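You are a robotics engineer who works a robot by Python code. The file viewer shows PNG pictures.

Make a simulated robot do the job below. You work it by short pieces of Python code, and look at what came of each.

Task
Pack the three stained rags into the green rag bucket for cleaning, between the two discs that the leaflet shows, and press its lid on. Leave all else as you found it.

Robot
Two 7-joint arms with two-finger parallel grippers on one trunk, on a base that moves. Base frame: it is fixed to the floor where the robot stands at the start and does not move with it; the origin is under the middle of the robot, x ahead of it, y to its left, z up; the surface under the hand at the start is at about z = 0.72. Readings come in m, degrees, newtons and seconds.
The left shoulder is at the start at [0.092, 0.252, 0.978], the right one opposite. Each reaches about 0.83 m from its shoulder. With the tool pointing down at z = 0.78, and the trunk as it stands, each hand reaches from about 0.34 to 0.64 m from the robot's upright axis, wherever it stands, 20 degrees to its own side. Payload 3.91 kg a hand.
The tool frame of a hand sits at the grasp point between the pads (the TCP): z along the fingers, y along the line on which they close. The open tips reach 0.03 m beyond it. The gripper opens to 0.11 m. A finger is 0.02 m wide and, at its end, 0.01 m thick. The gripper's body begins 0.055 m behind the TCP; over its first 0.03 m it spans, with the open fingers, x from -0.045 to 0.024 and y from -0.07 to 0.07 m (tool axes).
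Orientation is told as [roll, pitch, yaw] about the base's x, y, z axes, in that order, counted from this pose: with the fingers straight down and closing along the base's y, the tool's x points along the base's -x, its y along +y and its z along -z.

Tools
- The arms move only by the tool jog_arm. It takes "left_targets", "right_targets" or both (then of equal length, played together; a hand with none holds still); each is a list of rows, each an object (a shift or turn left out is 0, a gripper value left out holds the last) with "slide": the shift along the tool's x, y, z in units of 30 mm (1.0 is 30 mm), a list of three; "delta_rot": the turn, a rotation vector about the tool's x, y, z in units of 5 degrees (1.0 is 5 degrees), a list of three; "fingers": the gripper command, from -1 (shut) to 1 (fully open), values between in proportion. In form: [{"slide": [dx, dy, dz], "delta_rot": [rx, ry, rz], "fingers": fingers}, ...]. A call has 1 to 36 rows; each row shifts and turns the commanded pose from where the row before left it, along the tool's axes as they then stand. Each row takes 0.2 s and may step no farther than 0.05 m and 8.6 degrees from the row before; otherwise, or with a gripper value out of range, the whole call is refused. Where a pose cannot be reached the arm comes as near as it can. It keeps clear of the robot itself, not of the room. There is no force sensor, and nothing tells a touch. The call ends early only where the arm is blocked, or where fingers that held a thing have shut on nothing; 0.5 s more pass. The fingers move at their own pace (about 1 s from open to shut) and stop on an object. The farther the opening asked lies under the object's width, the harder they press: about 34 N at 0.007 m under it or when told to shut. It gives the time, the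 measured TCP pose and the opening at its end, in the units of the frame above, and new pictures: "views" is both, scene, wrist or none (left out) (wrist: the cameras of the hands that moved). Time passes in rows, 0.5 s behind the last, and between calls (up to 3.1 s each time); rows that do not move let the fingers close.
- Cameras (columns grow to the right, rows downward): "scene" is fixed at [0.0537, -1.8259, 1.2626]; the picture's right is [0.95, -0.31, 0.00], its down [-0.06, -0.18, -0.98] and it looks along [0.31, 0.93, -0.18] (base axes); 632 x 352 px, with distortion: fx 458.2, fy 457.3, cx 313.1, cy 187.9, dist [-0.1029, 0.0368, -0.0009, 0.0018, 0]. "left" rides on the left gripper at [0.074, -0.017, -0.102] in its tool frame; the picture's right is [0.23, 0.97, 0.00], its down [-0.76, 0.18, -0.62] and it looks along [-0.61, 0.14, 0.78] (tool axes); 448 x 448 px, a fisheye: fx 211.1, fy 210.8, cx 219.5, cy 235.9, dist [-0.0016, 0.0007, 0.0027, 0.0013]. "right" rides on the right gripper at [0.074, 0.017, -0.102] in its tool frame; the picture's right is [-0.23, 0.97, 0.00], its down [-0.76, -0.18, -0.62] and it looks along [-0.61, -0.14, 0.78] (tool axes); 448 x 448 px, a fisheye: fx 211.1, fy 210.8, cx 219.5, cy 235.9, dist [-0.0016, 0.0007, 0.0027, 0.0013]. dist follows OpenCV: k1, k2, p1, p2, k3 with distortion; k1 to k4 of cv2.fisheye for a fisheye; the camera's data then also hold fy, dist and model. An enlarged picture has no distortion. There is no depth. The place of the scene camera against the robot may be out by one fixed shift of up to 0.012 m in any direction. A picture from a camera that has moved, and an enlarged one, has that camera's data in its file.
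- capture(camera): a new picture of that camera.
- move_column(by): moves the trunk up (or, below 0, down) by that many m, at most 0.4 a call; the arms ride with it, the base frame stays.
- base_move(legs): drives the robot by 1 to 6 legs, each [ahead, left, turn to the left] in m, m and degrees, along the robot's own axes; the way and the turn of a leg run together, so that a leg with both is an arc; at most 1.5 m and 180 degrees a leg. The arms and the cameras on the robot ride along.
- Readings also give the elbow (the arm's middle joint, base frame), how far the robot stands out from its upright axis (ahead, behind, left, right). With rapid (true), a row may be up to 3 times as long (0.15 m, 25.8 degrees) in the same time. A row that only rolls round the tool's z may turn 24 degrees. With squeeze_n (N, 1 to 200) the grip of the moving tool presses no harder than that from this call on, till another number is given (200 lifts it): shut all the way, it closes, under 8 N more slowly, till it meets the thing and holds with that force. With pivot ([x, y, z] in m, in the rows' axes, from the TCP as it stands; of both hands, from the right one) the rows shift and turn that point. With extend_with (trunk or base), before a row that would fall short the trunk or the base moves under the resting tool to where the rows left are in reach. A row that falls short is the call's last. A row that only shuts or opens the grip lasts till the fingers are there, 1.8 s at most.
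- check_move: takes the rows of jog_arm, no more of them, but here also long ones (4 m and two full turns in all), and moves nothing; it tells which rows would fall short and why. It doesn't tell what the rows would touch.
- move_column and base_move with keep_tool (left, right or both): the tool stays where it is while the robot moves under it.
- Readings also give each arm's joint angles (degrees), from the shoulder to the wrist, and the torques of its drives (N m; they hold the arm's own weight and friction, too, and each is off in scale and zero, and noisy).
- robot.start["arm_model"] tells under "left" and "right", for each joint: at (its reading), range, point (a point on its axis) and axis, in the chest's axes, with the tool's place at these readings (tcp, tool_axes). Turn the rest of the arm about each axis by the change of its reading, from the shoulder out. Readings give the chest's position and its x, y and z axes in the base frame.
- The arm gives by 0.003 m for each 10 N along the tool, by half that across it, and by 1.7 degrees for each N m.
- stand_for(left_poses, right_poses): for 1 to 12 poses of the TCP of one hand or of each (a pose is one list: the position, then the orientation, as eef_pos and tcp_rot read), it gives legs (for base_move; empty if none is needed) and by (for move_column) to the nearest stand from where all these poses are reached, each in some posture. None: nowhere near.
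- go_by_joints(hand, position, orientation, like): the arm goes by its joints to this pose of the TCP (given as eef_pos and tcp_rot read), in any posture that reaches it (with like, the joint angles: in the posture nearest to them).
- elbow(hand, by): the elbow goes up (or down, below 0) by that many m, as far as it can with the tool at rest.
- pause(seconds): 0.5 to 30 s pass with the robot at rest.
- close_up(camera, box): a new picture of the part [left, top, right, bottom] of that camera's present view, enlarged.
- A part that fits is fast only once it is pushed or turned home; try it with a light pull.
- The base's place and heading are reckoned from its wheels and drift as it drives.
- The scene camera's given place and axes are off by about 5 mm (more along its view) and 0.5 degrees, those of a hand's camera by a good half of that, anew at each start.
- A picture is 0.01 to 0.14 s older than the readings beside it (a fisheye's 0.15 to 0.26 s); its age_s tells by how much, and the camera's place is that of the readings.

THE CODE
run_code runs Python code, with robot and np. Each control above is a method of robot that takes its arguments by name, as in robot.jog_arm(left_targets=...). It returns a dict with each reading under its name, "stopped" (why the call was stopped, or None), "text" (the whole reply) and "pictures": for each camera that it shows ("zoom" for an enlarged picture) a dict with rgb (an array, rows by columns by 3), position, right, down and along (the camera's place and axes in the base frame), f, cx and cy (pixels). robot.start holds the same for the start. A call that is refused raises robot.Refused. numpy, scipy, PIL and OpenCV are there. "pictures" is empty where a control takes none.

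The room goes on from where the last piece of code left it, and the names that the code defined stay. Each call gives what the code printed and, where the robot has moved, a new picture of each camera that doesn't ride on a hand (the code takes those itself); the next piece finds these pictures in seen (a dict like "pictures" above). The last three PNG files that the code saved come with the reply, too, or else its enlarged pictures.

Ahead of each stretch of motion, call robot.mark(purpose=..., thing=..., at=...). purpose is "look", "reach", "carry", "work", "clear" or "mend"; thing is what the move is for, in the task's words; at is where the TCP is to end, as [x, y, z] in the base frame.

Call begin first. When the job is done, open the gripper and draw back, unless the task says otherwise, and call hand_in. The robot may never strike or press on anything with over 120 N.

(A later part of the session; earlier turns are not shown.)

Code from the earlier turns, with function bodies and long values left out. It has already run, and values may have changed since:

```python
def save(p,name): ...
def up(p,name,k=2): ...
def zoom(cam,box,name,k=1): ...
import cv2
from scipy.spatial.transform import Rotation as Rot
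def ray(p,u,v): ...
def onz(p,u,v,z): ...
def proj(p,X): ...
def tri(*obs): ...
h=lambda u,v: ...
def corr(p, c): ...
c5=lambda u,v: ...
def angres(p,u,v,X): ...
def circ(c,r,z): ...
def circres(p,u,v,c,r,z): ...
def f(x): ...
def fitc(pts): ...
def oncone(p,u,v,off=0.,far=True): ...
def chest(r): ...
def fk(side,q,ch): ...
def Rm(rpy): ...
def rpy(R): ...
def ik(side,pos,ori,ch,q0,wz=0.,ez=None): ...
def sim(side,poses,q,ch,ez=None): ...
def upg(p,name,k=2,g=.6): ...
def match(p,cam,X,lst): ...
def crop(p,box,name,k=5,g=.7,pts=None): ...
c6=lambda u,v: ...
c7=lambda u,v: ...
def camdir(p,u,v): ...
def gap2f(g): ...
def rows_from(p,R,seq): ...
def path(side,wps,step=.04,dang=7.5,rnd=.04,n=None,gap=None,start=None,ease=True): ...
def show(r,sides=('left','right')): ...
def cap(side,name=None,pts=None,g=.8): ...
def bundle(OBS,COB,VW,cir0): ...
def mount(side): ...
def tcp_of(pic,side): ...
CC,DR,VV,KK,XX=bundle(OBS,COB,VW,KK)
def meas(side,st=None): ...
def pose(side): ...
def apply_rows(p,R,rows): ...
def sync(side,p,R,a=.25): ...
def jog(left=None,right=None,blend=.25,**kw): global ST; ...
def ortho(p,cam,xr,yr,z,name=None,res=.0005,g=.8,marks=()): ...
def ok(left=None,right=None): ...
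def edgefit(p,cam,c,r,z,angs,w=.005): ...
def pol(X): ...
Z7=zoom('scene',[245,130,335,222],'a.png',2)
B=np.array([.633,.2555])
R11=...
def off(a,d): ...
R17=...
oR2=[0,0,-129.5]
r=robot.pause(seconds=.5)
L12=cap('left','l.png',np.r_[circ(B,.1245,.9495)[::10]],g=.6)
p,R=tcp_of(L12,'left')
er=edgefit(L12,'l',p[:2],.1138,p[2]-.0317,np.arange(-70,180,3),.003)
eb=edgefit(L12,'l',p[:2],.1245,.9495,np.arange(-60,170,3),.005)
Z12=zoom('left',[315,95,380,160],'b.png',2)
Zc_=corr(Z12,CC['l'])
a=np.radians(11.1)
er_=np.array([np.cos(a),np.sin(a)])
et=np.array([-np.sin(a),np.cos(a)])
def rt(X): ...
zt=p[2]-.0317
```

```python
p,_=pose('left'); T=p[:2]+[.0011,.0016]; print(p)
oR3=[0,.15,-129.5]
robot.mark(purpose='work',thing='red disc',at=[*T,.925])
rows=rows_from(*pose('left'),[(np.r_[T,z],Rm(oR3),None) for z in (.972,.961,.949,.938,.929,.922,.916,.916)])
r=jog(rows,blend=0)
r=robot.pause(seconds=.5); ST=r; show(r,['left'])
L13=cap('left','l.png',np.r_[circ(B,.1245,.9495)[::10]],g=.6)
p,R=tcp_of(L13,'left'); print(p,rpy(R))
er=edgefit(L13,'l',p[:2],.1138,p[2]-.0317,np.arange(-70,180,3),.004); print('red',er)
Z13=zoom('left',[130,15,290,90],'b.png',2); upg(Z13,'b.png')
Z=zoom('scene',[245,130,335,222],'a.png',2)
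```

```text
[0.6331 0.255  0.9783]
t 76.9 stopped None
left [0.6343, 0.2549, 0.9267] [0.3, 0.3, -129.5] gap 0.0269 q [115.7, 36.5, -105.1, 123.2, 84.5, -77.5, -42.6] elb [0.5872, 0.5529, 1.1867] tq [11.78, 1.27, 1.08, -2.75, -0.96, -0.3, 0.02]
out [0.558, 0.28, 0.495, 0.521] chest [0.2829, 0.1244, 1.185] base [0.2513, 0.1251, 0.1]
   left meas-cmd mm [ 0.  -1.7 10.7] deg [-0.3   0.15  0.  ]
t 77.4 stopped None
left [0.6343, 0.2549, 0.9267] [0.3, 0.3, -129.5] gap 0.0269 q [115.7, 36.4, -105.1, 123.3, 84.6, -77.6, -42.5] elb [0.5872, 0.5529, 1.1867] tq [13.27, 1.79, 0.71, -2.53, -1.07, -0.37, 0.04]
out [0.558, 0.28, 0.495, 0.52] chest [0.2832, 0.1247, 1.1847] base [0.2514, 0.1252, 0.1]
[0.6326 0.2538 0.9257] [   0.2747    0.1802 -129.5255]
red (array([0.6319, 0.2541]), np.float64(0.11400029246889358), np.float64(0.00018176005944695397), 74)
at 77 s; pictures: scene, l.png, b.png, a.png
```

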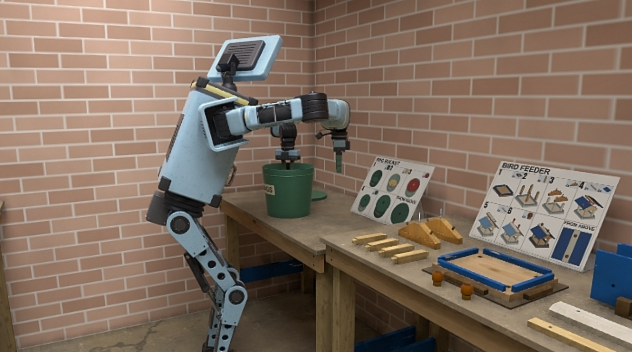

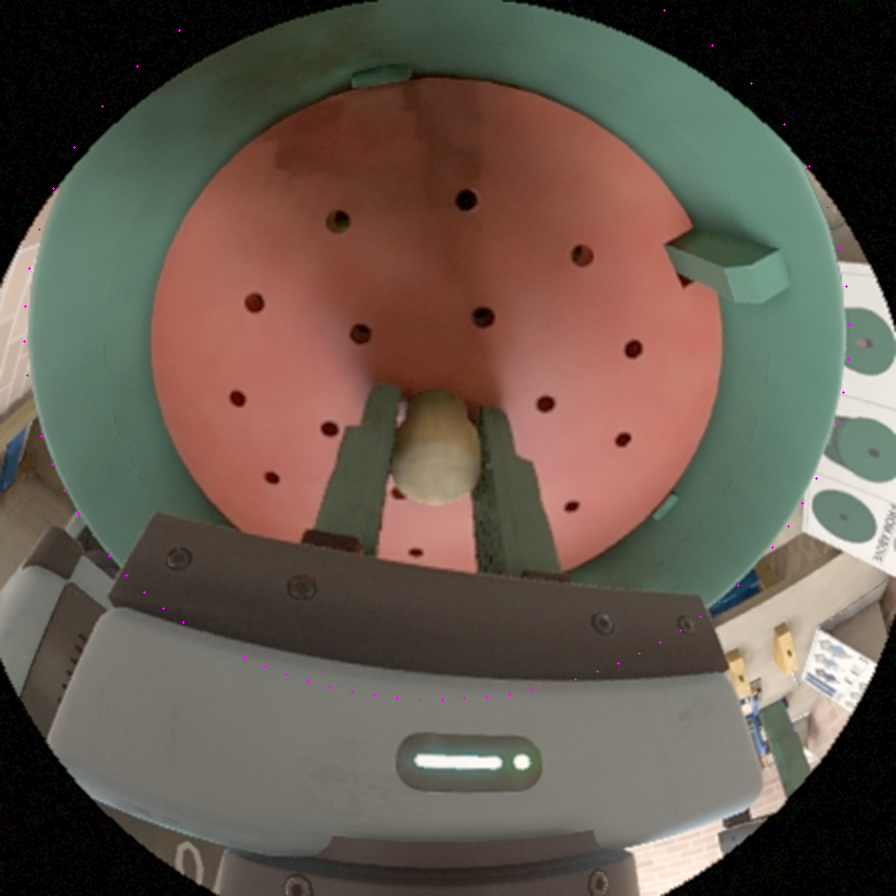

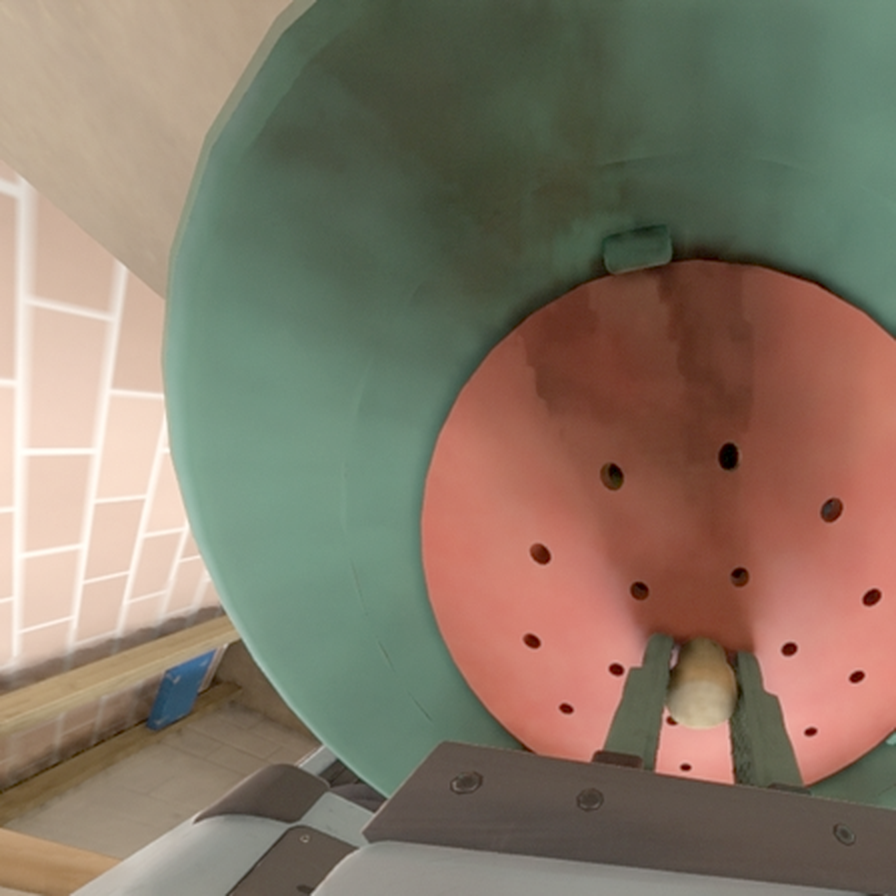

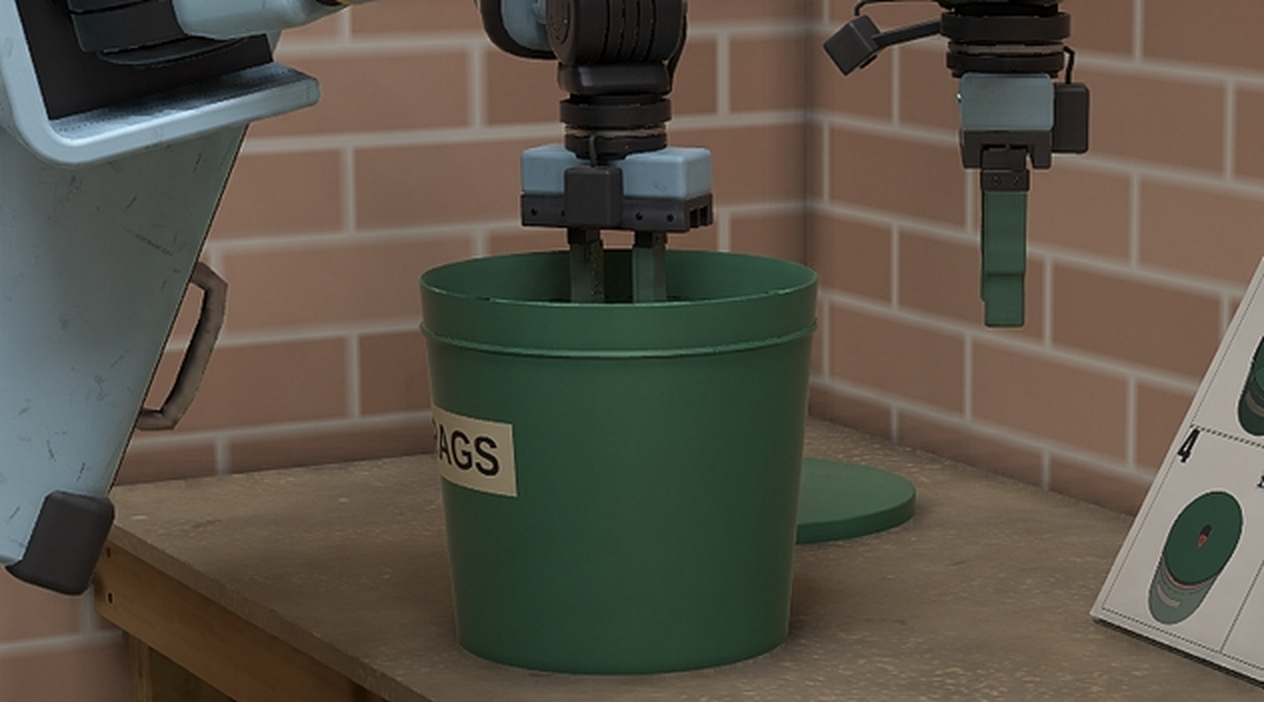

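```python
Zpre=Z
rows=rows_from(*pose('left'),[(np.r_[T[0],T[1]-.001,z],Rm(oR3),None) for z in (.926,.934)])
r=jog(rows,blend=0)
r=robot.pause(seconds=.5); ST=r; show(r,['left'])
L14=cap('left','l.png',g=.6)
Z=zoom('scene',[245,130,335,222],'a.png',2)
def shift(A,B_,box):
    g=lambda p:cv2.cvtColor(p['rgb'],cv2.COLOR_RGB2GRAY)[box[1]:box[3],box[0]:box[2]].astype(np.float32)
    w=np.eye(2,3,dtype=np.float32); cv2.findTransformECC(g(A),g(B_),w,cv2.MOTION_TRANSLATION,(3,100,1e-6),None,5); return w[:,2]*2.18/A['f']*1000
print('label shift mm',shift(Zpre,Z,(225,190,280,265)))
```

```text
t 78.3 stopped None
left [0.6335, 0.2565, 0.9349] [0.0, 0.2, -129.5] gap 0.0269 q [117.5, 36.5, -105.2, 123.8, 86.1, -77.7, -42.3] elb [0.5888, 0.5524, 1.191] tq [24.32, 0.47, 12.04, -0.21, 0.16, -0.11, 0.09]
out [0.56, 0.28, 0.496, 0.52] chest [0.2859, 0.1268, 1.1842] base [0.2514, 0.1253, 0.1]
   left meas-cmd mm [-0.8  0.9  0.9] deg [ 0.    0.05 -0.  ]
t 78.8 stopped None
left [0.6337, 0.2563, 0.9351] [0.0, 0.2, -129.5] gap 0.0269 q [117.5, 36.5, -105.2, 123.8, 86.1, -77.7, -42.3] elb [0.5864, 0.5519, 1.1938] tq [23.02, 0.56, 11.85, -0.44, 0.09, -0.08, 0.05]
out [0.56, 0.28, 0.496, 0.52] chest [0.286, 0.1269, 1.1844] base [0.2514, 0.1252, 0.1]
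label shift mm [ 0.161  -0.1972]
at 79 s; pictures: scene, l.png, a.png
```

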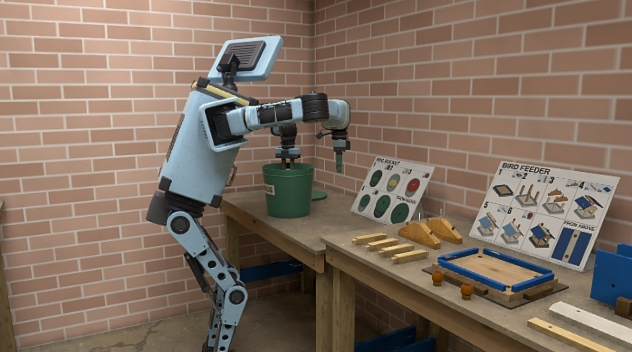

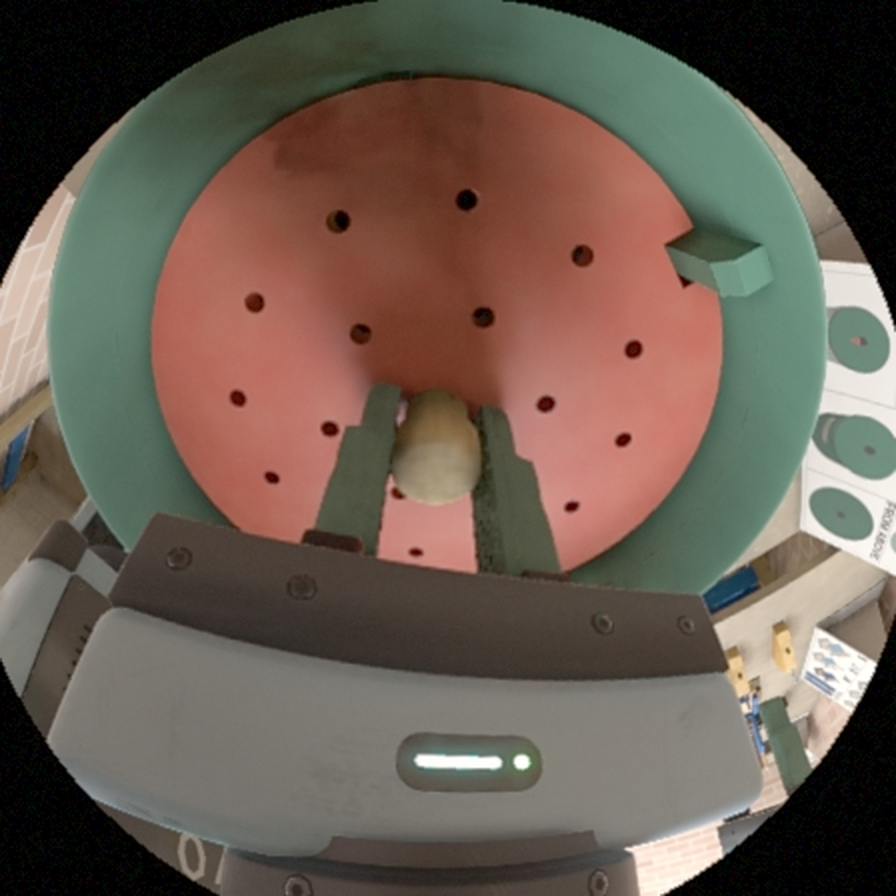

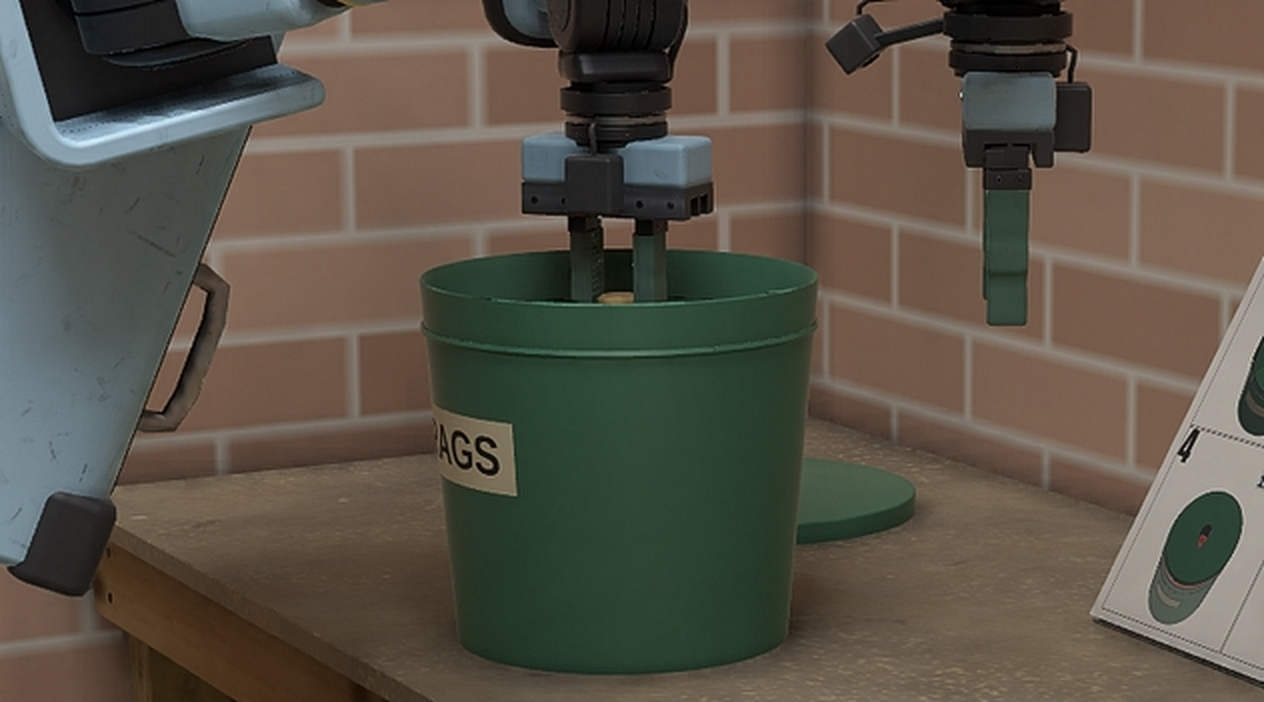

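```python
print('label Z7->pressed',shift(Z7,Zpre,(225,190,280,265)),'Z7->now',shift(Z7,Z,(225,190,280,265)))
print('table',shift(Z7,Zpre,(60,270,200,345)),shift(Z7,Z,(60,270,200,345)),'lid',shift(Z7,Zpre,(410,225,470,280)),shift(Z7,Z,(410,225,470,280)))
def zfor(pic,cam,c,r,z,angs,w=.005):
    cz=corr(pic,CC[cam])['position'][2]
    for _ in range(3):
        e=edgefit(pic,cam,c,r,z,angs,w); z=cz-(cz-z)*r/e[1]; c=e[0]; w=.003
    return z,e
for nm,pic in (('L12',L12),('L13',L13),('L14',L14)):
    p,R=tcp_of(pic,'left')
    a=zfor(pic,'l',p[:2],.114,p[2]-.0317,np.r_[np.arange(-70,0,3),np.arange(20,60,3),np.arange(84,180,3)],.003)
    b=zfor(pic,'l',B,.1245,.9485,np.r_[np.arange(-60,10,2),np.arange(116,170,2)] if nm!='L12' else np.arange(-60,170,3))
    print(nm,p[2],'disc',a,'rim',b,'depth',b[0]-a[0])
crop(L13,[280,90,420,290],'a.png',5,.6)
crop(R17,[380,195,448,290],'b.png',9,.6)
Z14=zoom('left',[310,225,360,275],'c.png',2); upg(Z14,'c.png')
```

```text
label Z7->pressed [ 0.0399 -0.0318] Z7->now [ 0.2067 -0.2378]
table [-0.5687 -0.2637] [-0.5744 -0.2737] lid [0.0029 0.1648] [0.0047 0.1663]
L12 0.9778388527845839 disc (np.float64(0.9462547832281961), (array([0.6317, 0.2536]), np.float64(0.11404119608323325), np.float64(0.00019648144303500008), 64)) rim (np.float64(0.9484763866174813), (array([0.6329, 0.2552]), np.float64(0.12459461738144295), np.float64(0.00026868778809343994), 69)) depth 0.0022216033892852316
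L13 0.9256514265889586 disc (np.float64(0.8939406797310815), (array([0.632 , 0.2541]), np.float64(0.11398891468330669), np.float64(0.00018048592369278088), 67)) rim (np.float64(0.9486936440414555), (array([0.6319, 0.2541]), np.float64(0.12448749311475231), np.float64(0.0003139884178257508), 44)) depth 0.05475296431037402
L14 0.9335085875336413 disc (np.float64(0.901874107876096), (array([0.6322, 0.2555]), np.float64(0.11403319789952714), np.float64(0.0001525798352930854), 67)) rim (np.float64(0.9489186649555298), (array([0.6321, 0.2554]), np.float64(0.12468549569278753), np.float64(0.00044637263574107193), 46)) depth 0.04704455707943378
at 79 s; pictures: a.png, b.png, c.png
```

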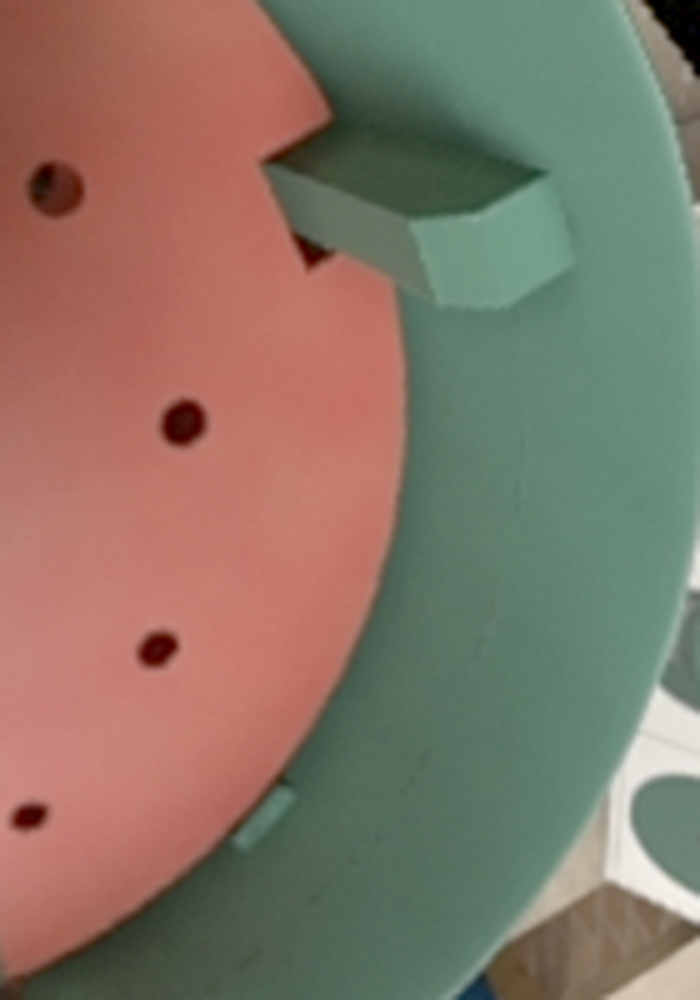

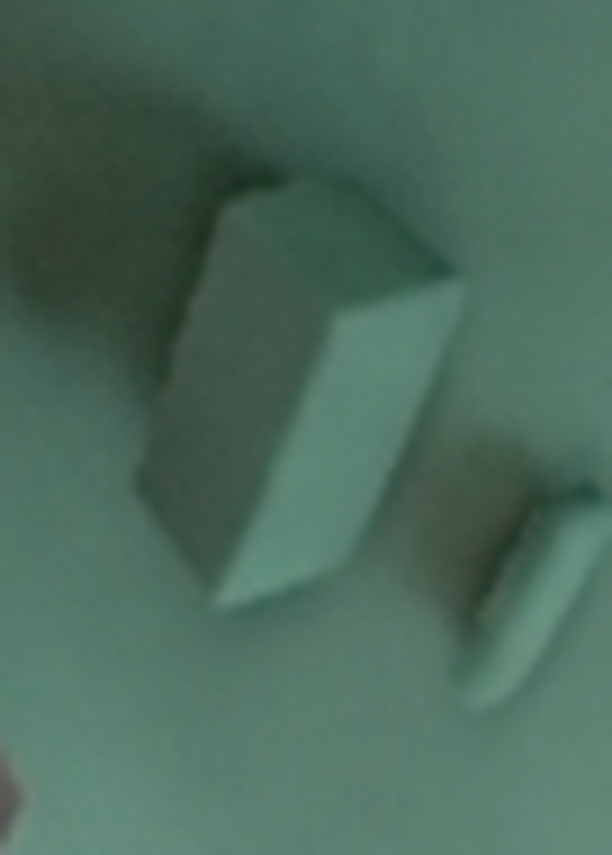

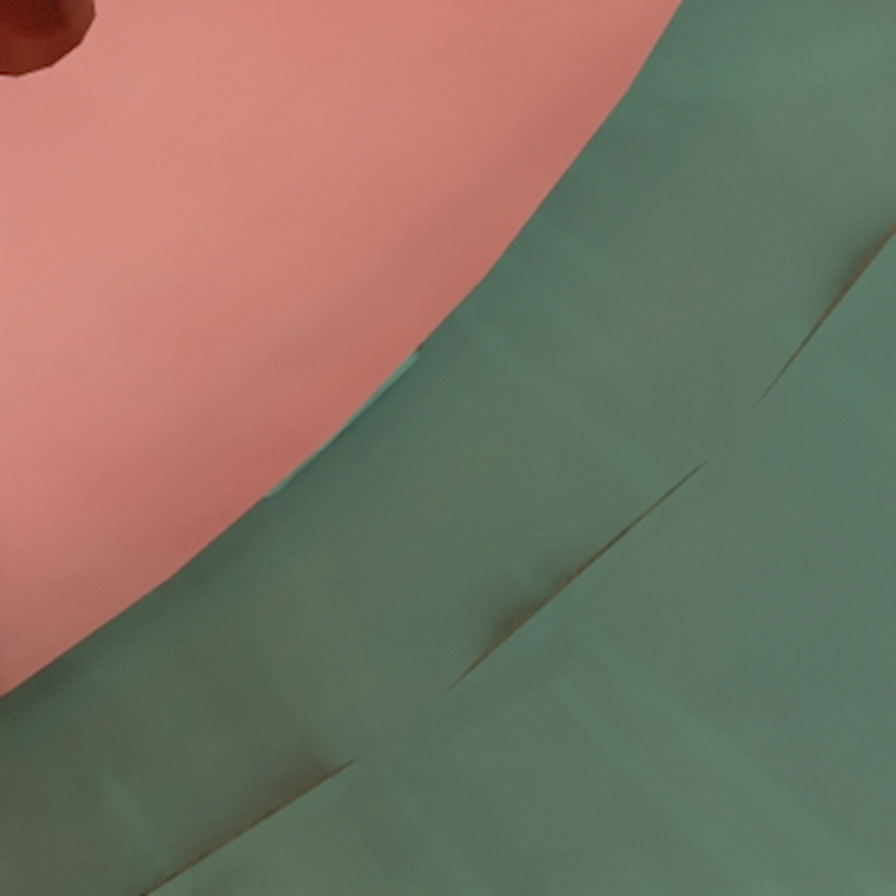

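```python
for nm,box in [('rimL',(200,120,250,180)),('rimR',(380,120,420,180)),('baseL',(218,295,260,340)),('baseR',(365,290,405,340)),('label',(225,190,280,265)),('wall',(420,100,480,200))]:
    print(nm,shift(Z7,Zpre,box) if nm!='wall' else '',shift(Zpre,Z,box))
def force(q,dt):
    ch=chest(ST); q=np.array(q,float); p0,R0_,_=fk('left',q,ch); J=[]
    for i in range(7):
        d=q.copy(); d[i]+=.01; p,R,_=fk('left',d,ch); J.append(np.r_[p-p0,Rot.from_matrix(R@R0_.T).as_rotvec()]/np.radians(.01))
    J=np.array(J); w=1/np.array([.7,.5,.3,.2,.07,.07,.07]); return np.linalg.lstsq(J*w[:,None],np.array(dt)*w,rcond=None)[0],np.linalg.lstsq(J[:,:3]*w[:,None],np.array(dt)*w,rcond=None)[0]
free=np.array([23.7,.7,11.6,-.3,.1,-.07,.07])
print('press',force([115.7,36.4,-105.1,123.3,84.6,-77.6,-42.5],np.array([12.5,1.5,.9,-2.64,-1.0,-.33,.03])-free))
print('now',force(ST['left_joint angles'],np.array([23.7,.5,11.95,-.32,.12,-.1,.07])-free))
```

```text
rimL [0.163  0.0832] [ 0.2834 -0.1242]
rimR [-0.0245 -0.0151] [ 0.058  -0.1463]
baseL [-0.1597 -0.0542] [0.4916 0.0105]
Traceback (most recent call last):
  File "code54", line 2, in <module>
    print(nm,shift(Z7,Zpre,box) if nm!='wall' else '',shift(Zpre,Z,box))
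             ~~~~~^^^^^^^^^^^^^
  File "code52", line 9, in shift
    w=np.eye(2,3,dtype=np.float32); cv2.findTransformECC(g(A),g(B_),w,cv2.MOTION_TRANSLATION,(3,100,1e-6),None,5); return w[:,2]*2.18/A['f']*1000
                                    ~~~~~~~~~~~~~~~~~~~~^^^^^^^^^^^^^^^^^^^^^^^^^^^^^^^^^^^^^^^^^^^^^^^^^^^^^^^^^
cv2.error: OpenCV(4.12.0) /io/opencv/modules/video/src/ecc.cpp:589: error: (-7:Iterations do not converge) The algorithm stopped before its convergence. The correlation is going to be minimized. Images may be uncorrelated or non-overlapped in function 'findTransformECC'
at 79 s; pictures: none, as the robot has not moved
```

```python
def force(q,dt):
    ch=chest(ST); q=np.array(q,float); p0,R0_,_=fk('left',q,ch); J=[]
    for i in range(7):
        d=q.copy(); d[i]+=.01; p,R,_=fk('left',d,ch); J.append(np.r_[p-p0,Rot.from_matrix(R@R0_.T).as_rotvec()]/np.radians(.01))
    J=np.array(J); w=1/np.array([.7,.5,.3,.2,.07,.07,.07]); return np.linalg.lstsq(J*w[:,None],np.array(dt)*w,rcond=None)[0]
free=np.array([23.7,.7,11.7,-.3,.1,-.07,.07])
def depth(pic):
    p,R=tcp_of(pic,'left')
    a=zfor(pic,'l',p[:2],.114,p[2]-.0312,np.r_[np.arange(-70,0,3),np.arange(20,60,3),np.arange(84,180,3)],.003)
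    b=zfor(pic,'l',B,.1245,.9485,np.r_[np.arange(-60,10,2),np.arange(116,170,2)])
    print('tcp',p,'disc below tcp %.4f'%(p[2]-a[0]),'rim below tcp %.4f'%(p[2]-b[0]),'depth %.4f'%(b[0]-a[0]),'off',a[1][0]-b[1][0])
T=np.array([.6343,.2565]); oR3=[0,.1,-129.5]
robot.mark(purpose='mend',thing='red disc',at=[*T,.925])
rows=rows_from(*pose('left'),[(np.r_[T,z],Rm(oR3),None) for z in (.948,.972,.992,.999,.992,.975,.958,.943,.931,.921,.913,.908)])
r=jog(rows,blend=0)
r=robot.pause(seconds=.5); ST=r; show(r,['left'])
print(force(ST['left_joint angles'],np.array(ST['left_joint torques'])-free))
L15=cap('left','l.png',g=.6); depth(L15)
Zpre=zoom('scene',[245,130,335,222],'a.png',2)
Z15=zoom('left',[310,225,360,275],'c.png',2); upg(Z15,'c.png')
Z15r=robot.close_up(camera='left',box=[330,105,405,165])['pictures']['zoom']
```

```text
t 81.4 stopped None
left [0.6337, 0.2564, 0.9261] [0.2, 0.4, -129.5] gap 0.0269 q [115.7, 36.4, -105.2, 122.9, 84.7, -77.6, -42.9] elb [0.5877, 0.5538, 1.1862] tq [2.87, -0.62, -5.76, -2.39, -0.84, 0.69, -0.03]
out [0.557, 0.28, 0.496, 0.52] chest [0.2823, 0.1265, 1.1846] base [0.2514, 0.1253, 0.1]
   left meas-cmd mm [-0.6 -0.1 18.1] deg [-0.2  0.3  0. ]
t 81.9 stopped None
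left [0.6337, 0.2564, 0.9261] [0.1, 0.4, -129.5] gap 0.0269 q [115.8, 36.4, -105.1, 122.9, 84.7, -77.7, -42.9] elb [0.5877, 0.5538, 1.1862] tq [3.47, 0.15, -5.86, -2.21, -1.14, 0.85, 0.04]
out [0.557, 0.28, 0.496, 0.52] chest [0.2826, 0.1265, 1.1842] base [0.2514, 0.1252, 0.1]
[  1.8612  -1.0128 -64.77    -0.6116  -1.0418  -0.0374]
tcp [0.6343 0.2554 0.9267] disc below tcp 0.0316 rim below tcp -0.0232 depth 0.0548 off [-0.0001 -0.0001]
at 82 s; pictures: scene, l.png, a.png, c.png
```

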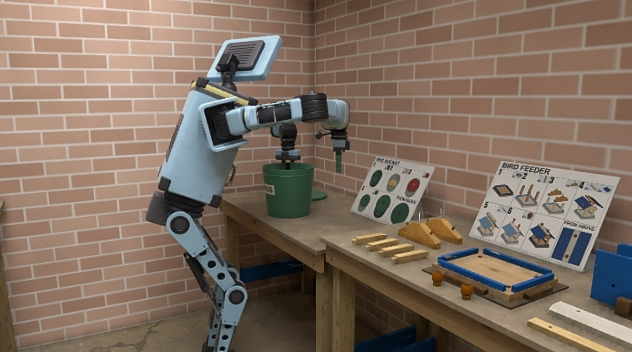

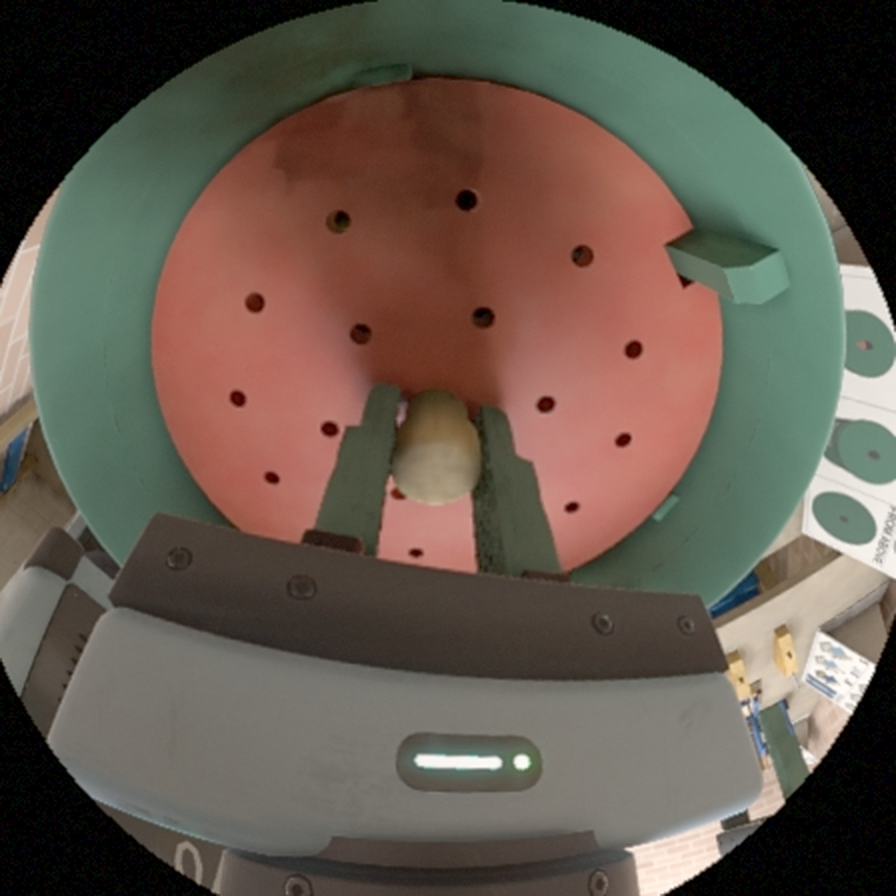

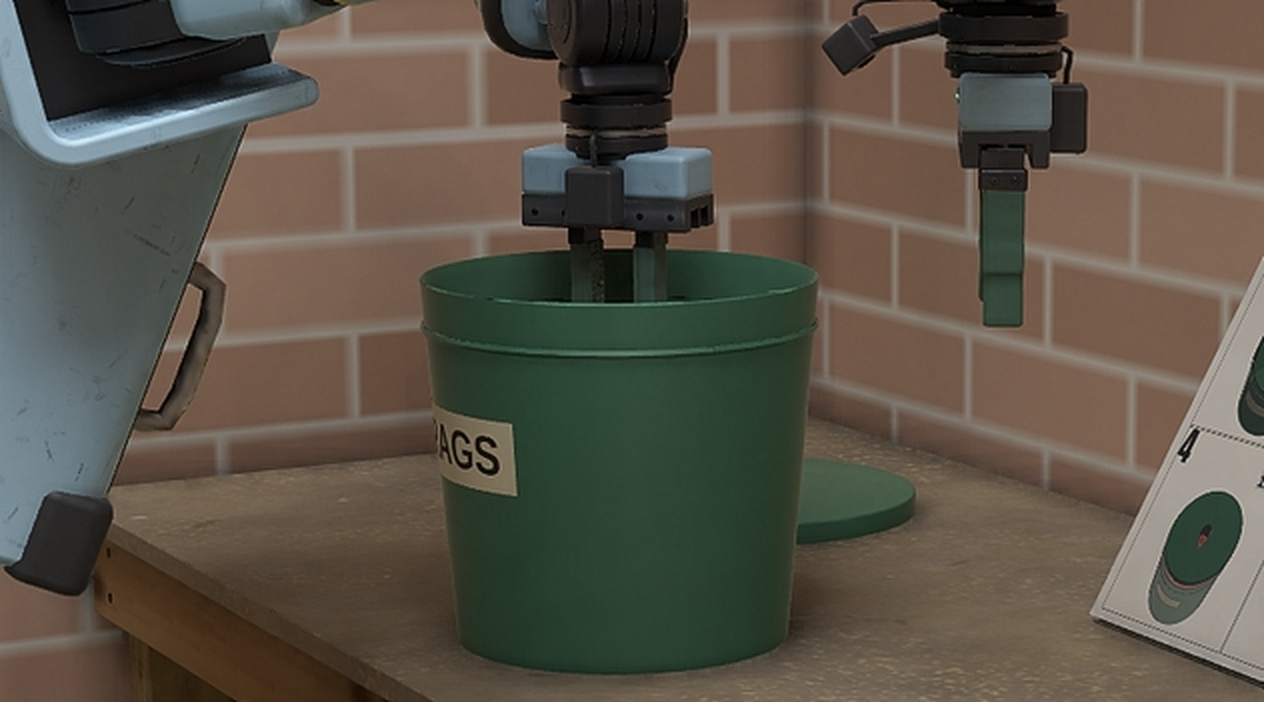

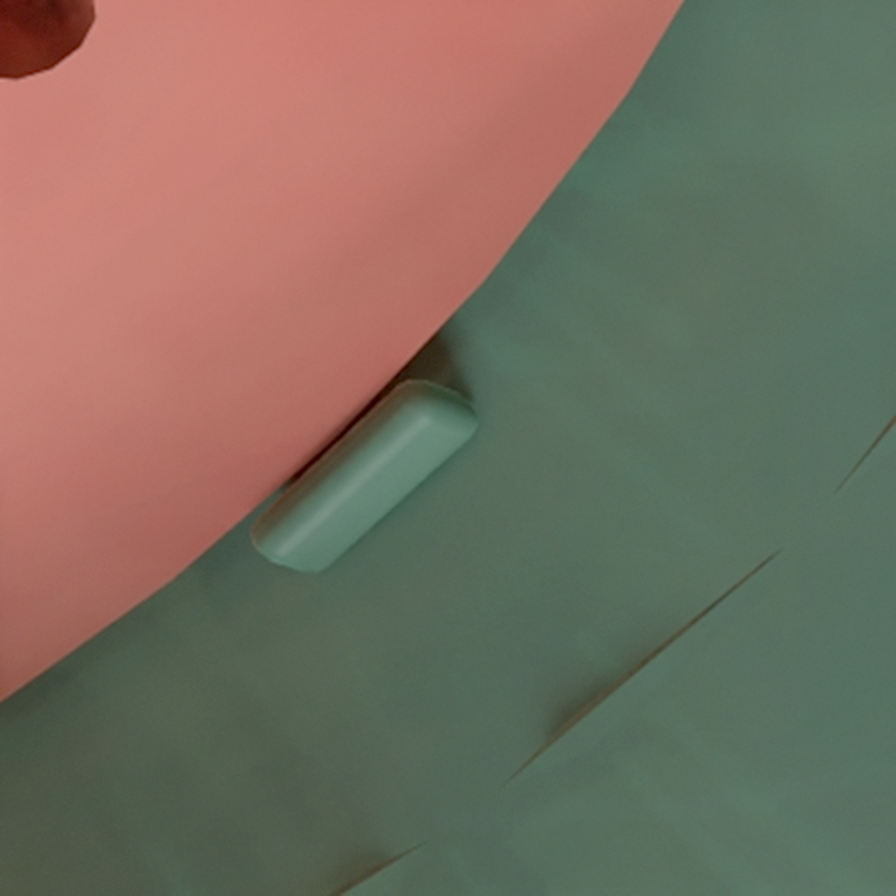

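```python
robot.mark(purpose='work',thing='red disc',at=[*T,.926])
rows=rows_from(*pose('left'),[(np.r_[T,z],Rm(oR3),None) for z in (.918,.9245,.9272)])
r=jog(rows,blend=0); tq=np.array(r['left_joint torques'])
r=robot.pause(seconds=.5); ST=r; show(r,['left'])
print(force(ST['left_joint angles'],(tq+np.array(ST['left_joint torques']))/2-free))
L16=cap('left','l.png',g=.6); depth(L16)
Z=robot.close_up(camera='scene',box=[245,130,335,222])['pictures']['zoom']; print('label',shift(Zpre,Z,(225,190,280,265)),'hand',shift(Zpre,Z,(255,60,360,125)))
Z16=zoom('left',[310,225,360,275],'c.png',2); upg(Z16,'c.png')
```

```text
t 82.9 stopped None
left [0.6338, 0.2567, 0.9262] [0.1, 0.4, -129.6] gap 0.0269 q [116.7, 36.5, -105.8, 123.5, 85.0, -77.2, -42.5] elb [0.59, 0.5513, 1.1861] tq [23.51, 1.4, 11.28, -0.93, 0.05, -0.42, -0.08]
out [0.56, 0.28, 0.496, 0.52] chest [0.2856, 0.1262, 1.1845] base [0.2514, 0.1252, 0.1]
   left meas-cmd mm [-0.5  0.2 -1. ] deg [-0.1  0.3  0.1]
t 83.4 stopped None
left [0.6339, 0.2568, 0.9262] [0.1, 0.4, -129.6] gap 0.0269 q [116.7, 36.5, -105.8, 123.5, 85.0, -77.2, -42.5] elb [0.59, 0.5513, 1.1861] tq [23.98, 1.96, 11.88, -0.67, -0.02, -0.35, -0.07]
out [0.56, 0.28, 0.496, 0.52] chest [0.2856, 0.1261, 1.1846] base [0.2514, 0.1252, 0.1]
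[ 1.5419  2.8287  0.6338 -0.2226  0.2571 -0.1451]
tcp [0.6345 0.2558 0.9268] disc below tcp 0.0316 rim below tcp -0.0232 depth 0.0548 off [-0.0001  0.    ]
label [ 0.0993 -0.1087] hand [ 0.1637 -0.1937]
at 83 s; pictures: scene, l.png, c.png
```

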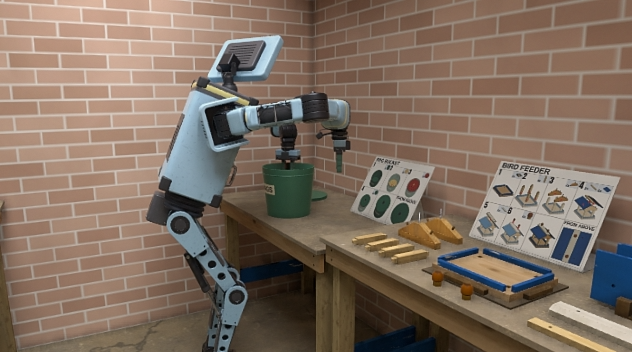

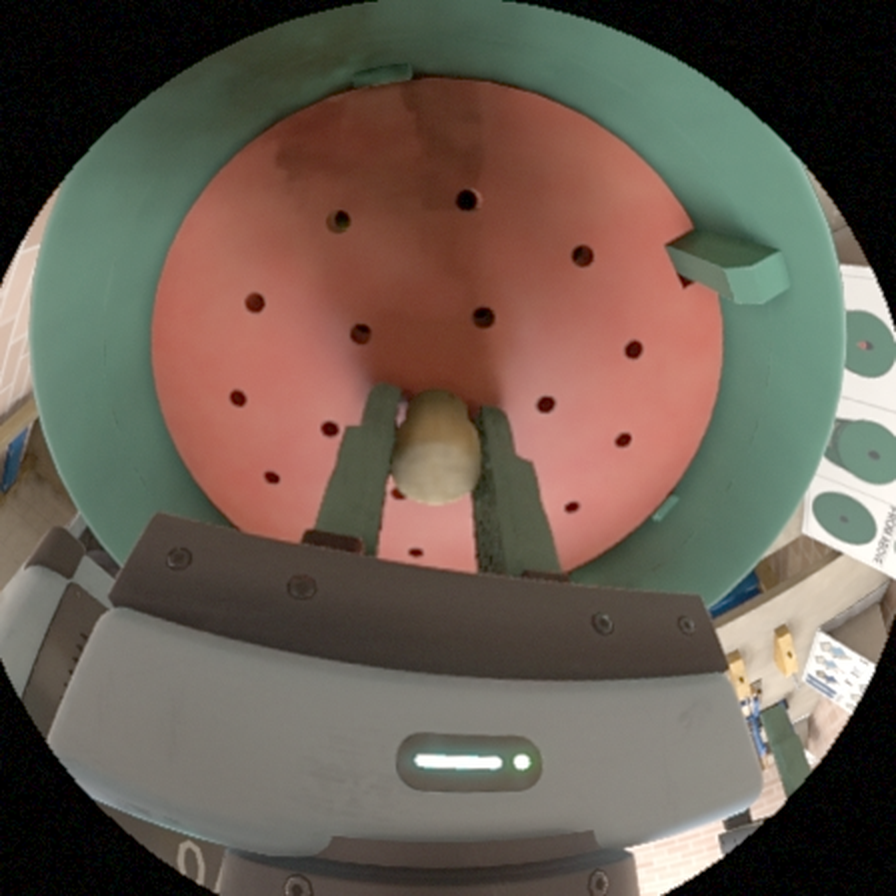

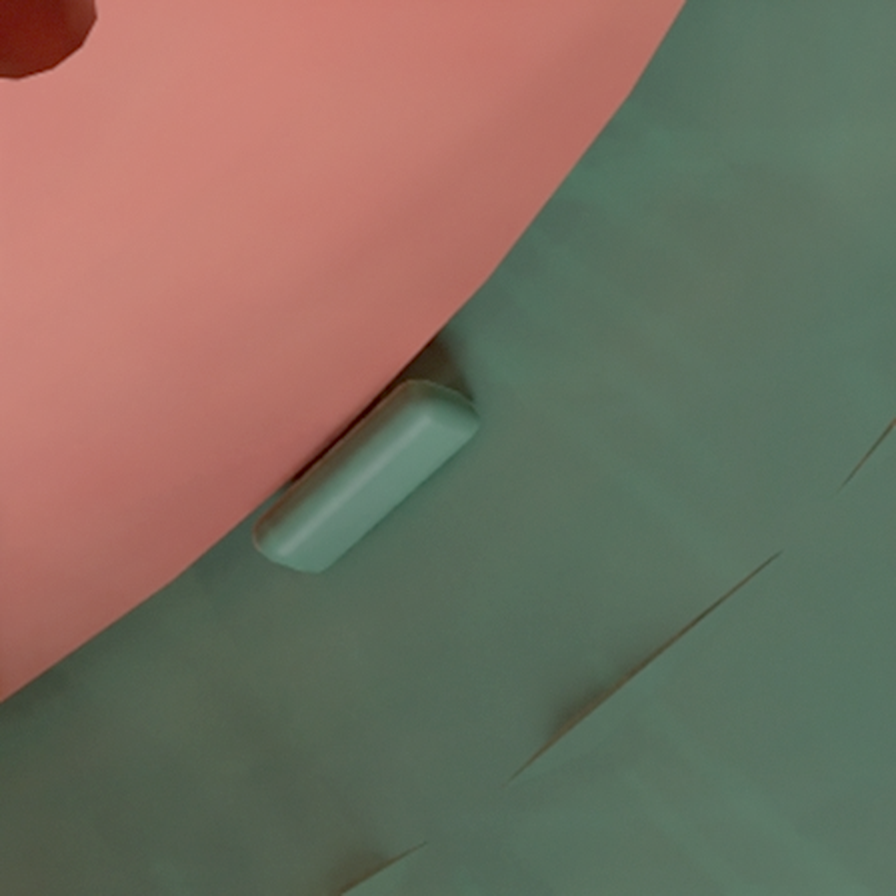

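```python
def onwall(p,u,v,c,zr):
    o,d=ray(p,u,v); t=np.linspace(0.03,.4,7400); X=o+t[:,None]*d
    g=np.linalg.norm(X[:,:2]-c,axis=1)-(0.1245+(X[:,2]-zr)*0.0177/0.23-.003); return X[np.argmax(g>0)]
c9=lambda u,v:(380+(u+.5)/9-.5,195+(v+.5)/9-.5)
Rc=corr(R17,CC['r'])
lug=[onwall(Rc,*c9(*q),B,.9495) for q in [(465,283),(345,565)]]; det=[onwall(Rc,*c9(*q),B,.9495) for q in [(614,505),(497,708)]]
print(lug,det,'catch top above lug',np.mean(det,0)[2]-np.mean(lug,0)[2])
p,R=tcp_of(L16,'left'); b=zfor(L16,'l',B,.1245,.9485,np.r_[np.arange(-60,10,2),np.arange(116,170,2)])
det=[onwall(corr(Z16,CC['l']),*h(*q),b[1][0],b[0]) for q in [(479,424),(322,571)]]
print(det,'catch top above disc top',np.mean(det,0)[2]-(b[0]-.0548))
for pic,cam,qs in ((R11,'r',[(327,171),(371,146)]),):
    pass
```

```text
[array([0.6626, 0.3681, 0.8834]), array([0.6841, 0.3602, 0.8842])] [array([0.6668, 0.3682, 0.8994]), array([0.6826, 0.3622, 0.8997])] catch top above lug 0.015713825180363905
[array([0.7173, 0.173 , 0.8997]), array([0.7065, 0.1634, 0.8999])] catch top above disc top 0.004667228331792894
at 83 s; pictures: none, as the robot has not moved
```

```python
p16,_=tcp_of(L16,'left'); BOFF=b[1][0]-p16[:2]; print('bucket from tcp',BOFF)
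Ld=np.array([.8218,.5982]); oL=[0,0,-129.5]
robot.mark(purpose='clear',thing='red disc',at=[*T,1.0])
rows=rows_from(*pose('left'),[(np.r_[T,.925],Rm(oR3),None)])+[{'fingers':gap2f(.07)}]
rows+=path('left',[([*T,1.0],oL)],step=.035,start=(np.r_[T,.925],Rm(oR3)))
r=jog(rows,blend=0)
L17=cap('left','a.png',g=.6)
rows=path('left',[([.72,.43,1.01],oL),([*Ld,.90],oL),([*Ld,.82],oL)],step=.043,rnd=.07)
if ok(rows):
    robot.mark(purpose='reach',thing='lid',at=[*Ld,.764])
    r=jog(rows,blend=0)
    r=robot.pause(seconds=.5); ST=r
    L18=cap('left','l.png',circ(Ld,.1295,.7325)[::10])
    p,R=tcp_of(L18,'left'); print(p,rpy(R))
    print(edgefit(L18,'l',Ld,.1295,.7325,np.arange(0,360,3),.007))
```

```text
bucket from tcp [-0.0004  0.0003]
t 85.3 stopped None
left [0.6337, 0.2579, 0.9986] [0.1, 0.4, -129.6] gap 0.0701 q [124.1, 37.8, -100.1, 124.6, 95.4, -82.5, -44.0] elb [0.581, 0.5584, 1.2281] tq [22.07, 0.85, 10.77, -1.82, 0.13, -0.11, 0.01]
out [0.56, 0.28, 0.5, 0.52] chest [0.2855, 0.1263, 1.1845] base [0.2514, 0.1252, 0.1]
   left meas-cmd mm [-0.6  1.4 -1.4] deg [-0.1  0.4  0.1]
check: every row is in reach
t 88.4 stopped None
left [0.8232, 0.5999, 0.8204] [0.1, 0.0, -129.7] gap 0.0701 q [102.5, 49.3, -105.0, 58.2, 96.6, -67.1, -121.3] elb [0.5343, 0.6125, 1.1286] tq [25.74, 3.23, 8.68, -1.57, -0.01, 0.01, 0.11]
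out [0.631, 0.28, 0.566, 0.52] chest [0.2854, 0.1263, 1.1846] base [0.2514, 0.1252, 0.1]
   left meas-cmd mm [1.4 1.7 0.4] deg [-0.1 -0.   0.2]
[0.8219 0.5996 0.8188] [   0.0936   -0.0695 -129.4472]
(array([0.8199, 0.5987]), np.float64(0.1299788141334393), np.float64(0.00025723630553083993), 94)
at 89 s; pictures: scene, a.png, l.png
```

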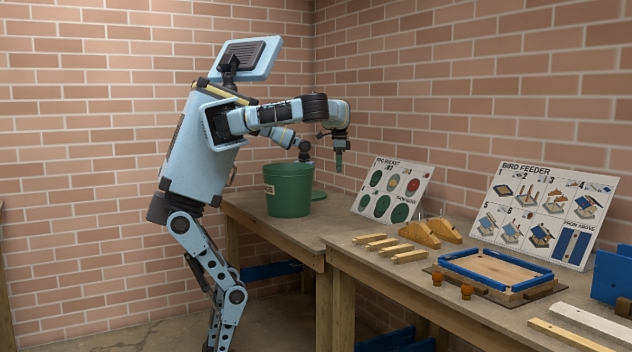

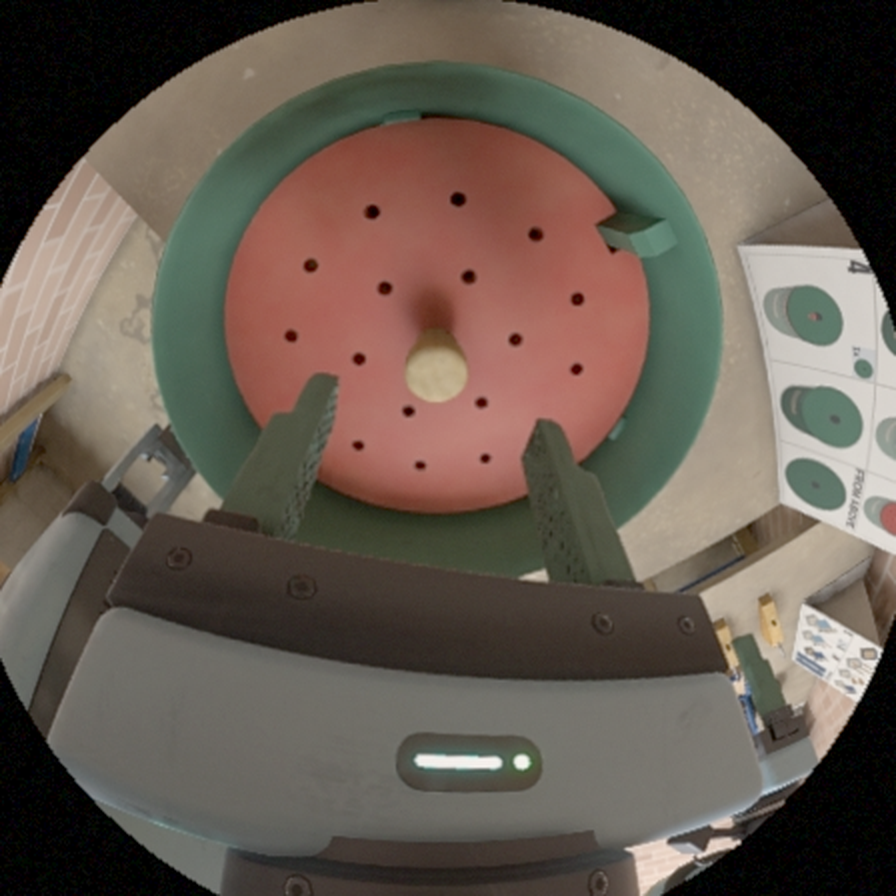

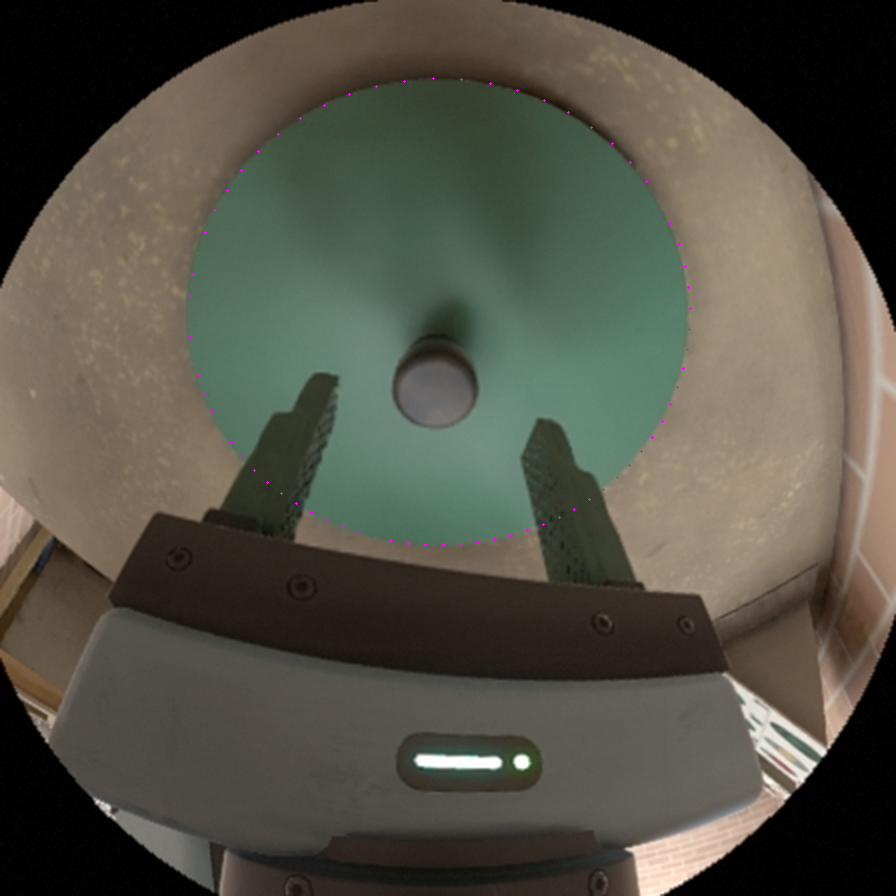

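```python
G=Ld+[-.0012,-.0013]
r=jog(path('left',[([*G,.765],oL)],step=.022,gap=.06)+[{'slide':[0,0,0]},{'fingers':-1}],blend=0)
L19=cap('left','b.png')
p,R=tcp_of(L19,'left'); print(p,rpy(R))
a=zfor(L19,'l',p[:2],.1295,p[2]-.032,np.arange(-70,180,3),.006); print(a,p[2]-a[0],a[1][0]-p[:2])
if .025<r['left_finger_gap']<.045:
    TL=T+BOFF-(a[1][0]-p[:2]); print(TL)
    rows=path('left',[([G[0]-.003,G[1]-.005,.83],oL),([.76,.49,1.02],oL),([TL[0]+.012,TL[1]+.024,1.022],oL),([*TL,1.005],oL)],step=.043,rnd=.05)
    if ok(rows):
        robot.mark(purpose='carry',thing='lid',at=[*TL,.985])
        r=jog(rows,blend=0); tq=np.array(r['left_joint torques'])
        r=robot.pause(seconds=.5); ST=r; freeL=(tq+np.array(r['left_joint torques']))/2
        L20=cap('left','l.png',circ(B,.1245,.9495)[::10])
        p,R=tcp_of(L20,'left'); print(p,rpy(R))
        a=zfor(L20,'l',p[:2],.1295,p[2]-.032,np.arange(-70,180,3),.004); print(a,p[2]-a[0],a[1][0]-p[:2])
        Z20=zoom('scene',[255,140,325,185],'a.png',2)
```

```text
t 90.7 stopped None
left [0.8205, 0.5973, 0.7659] [0.0, 0.1, -129.7] gap 0.0347 q [95.4, 44.8, -103.3, 50.4, 96.8, -62.6, -124.3] elb [0.5477, 0.5934, 1.0963] tq [24.11, 3.86, 6.56, -1.6, 0.23, -0.15, 0.04]
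out [0.63, 0.28, 0.563, 0.52] chest [0.2854, 0.1262, 1.1846] base [0.2514, 0.1252, 0.1]
   left meas-cmd mm [-0.1  0.4  0.9] deg [-0.   0.1  0.2]
[0.8205 0.597  0.7652] [   0.0457    0.1109 -129.5658]
(np.float64(0.733746467966382), (array([0.8205, 0.5979]), np.float64(0.12946648821723575), np.float64(0.00017474462309687572), 71)) 0.031424180487491404 [-0.0001  0.0009]
[0.6339 0.2559]
check: every row is in reach
t 94.0 stopped None
left [0.6341, 0.255, 1.0045] [-0.1, 0.1, -129.5] gap 0.0347 q [124.4, 37.2, -99.4, 124.1, 96.5, -83.0, -44.0] elb [0.5803, 0.556, 1.2316] tq [22.22, 0.9, 11.89, -1.71, 0.18, 0.0, 0.0]
out [0.56, 0.28, 0.497, 0.52] chest [0.2856, 0.1264, 1.1847] base [0.2514, 0.1252, 0.1]
   left meas-cmd mm [ 0.2 -0.9 -0.5] deg [ 0.1  0.1 -0. ]
[0.6324 0.2545 1.0039] [  -0.0431   -0.1253 -129.565 ]
(np.float64(0.9725778130765471), (array([0.6318, 0.2552]), np.float64(0.12949233760787474), np.float64(0.0002497496280224368), 75)) 0.031371313902061826 [-0.0006  0.0007]
at 94 s; pictures: scene, b.png, l.png, a.png
```

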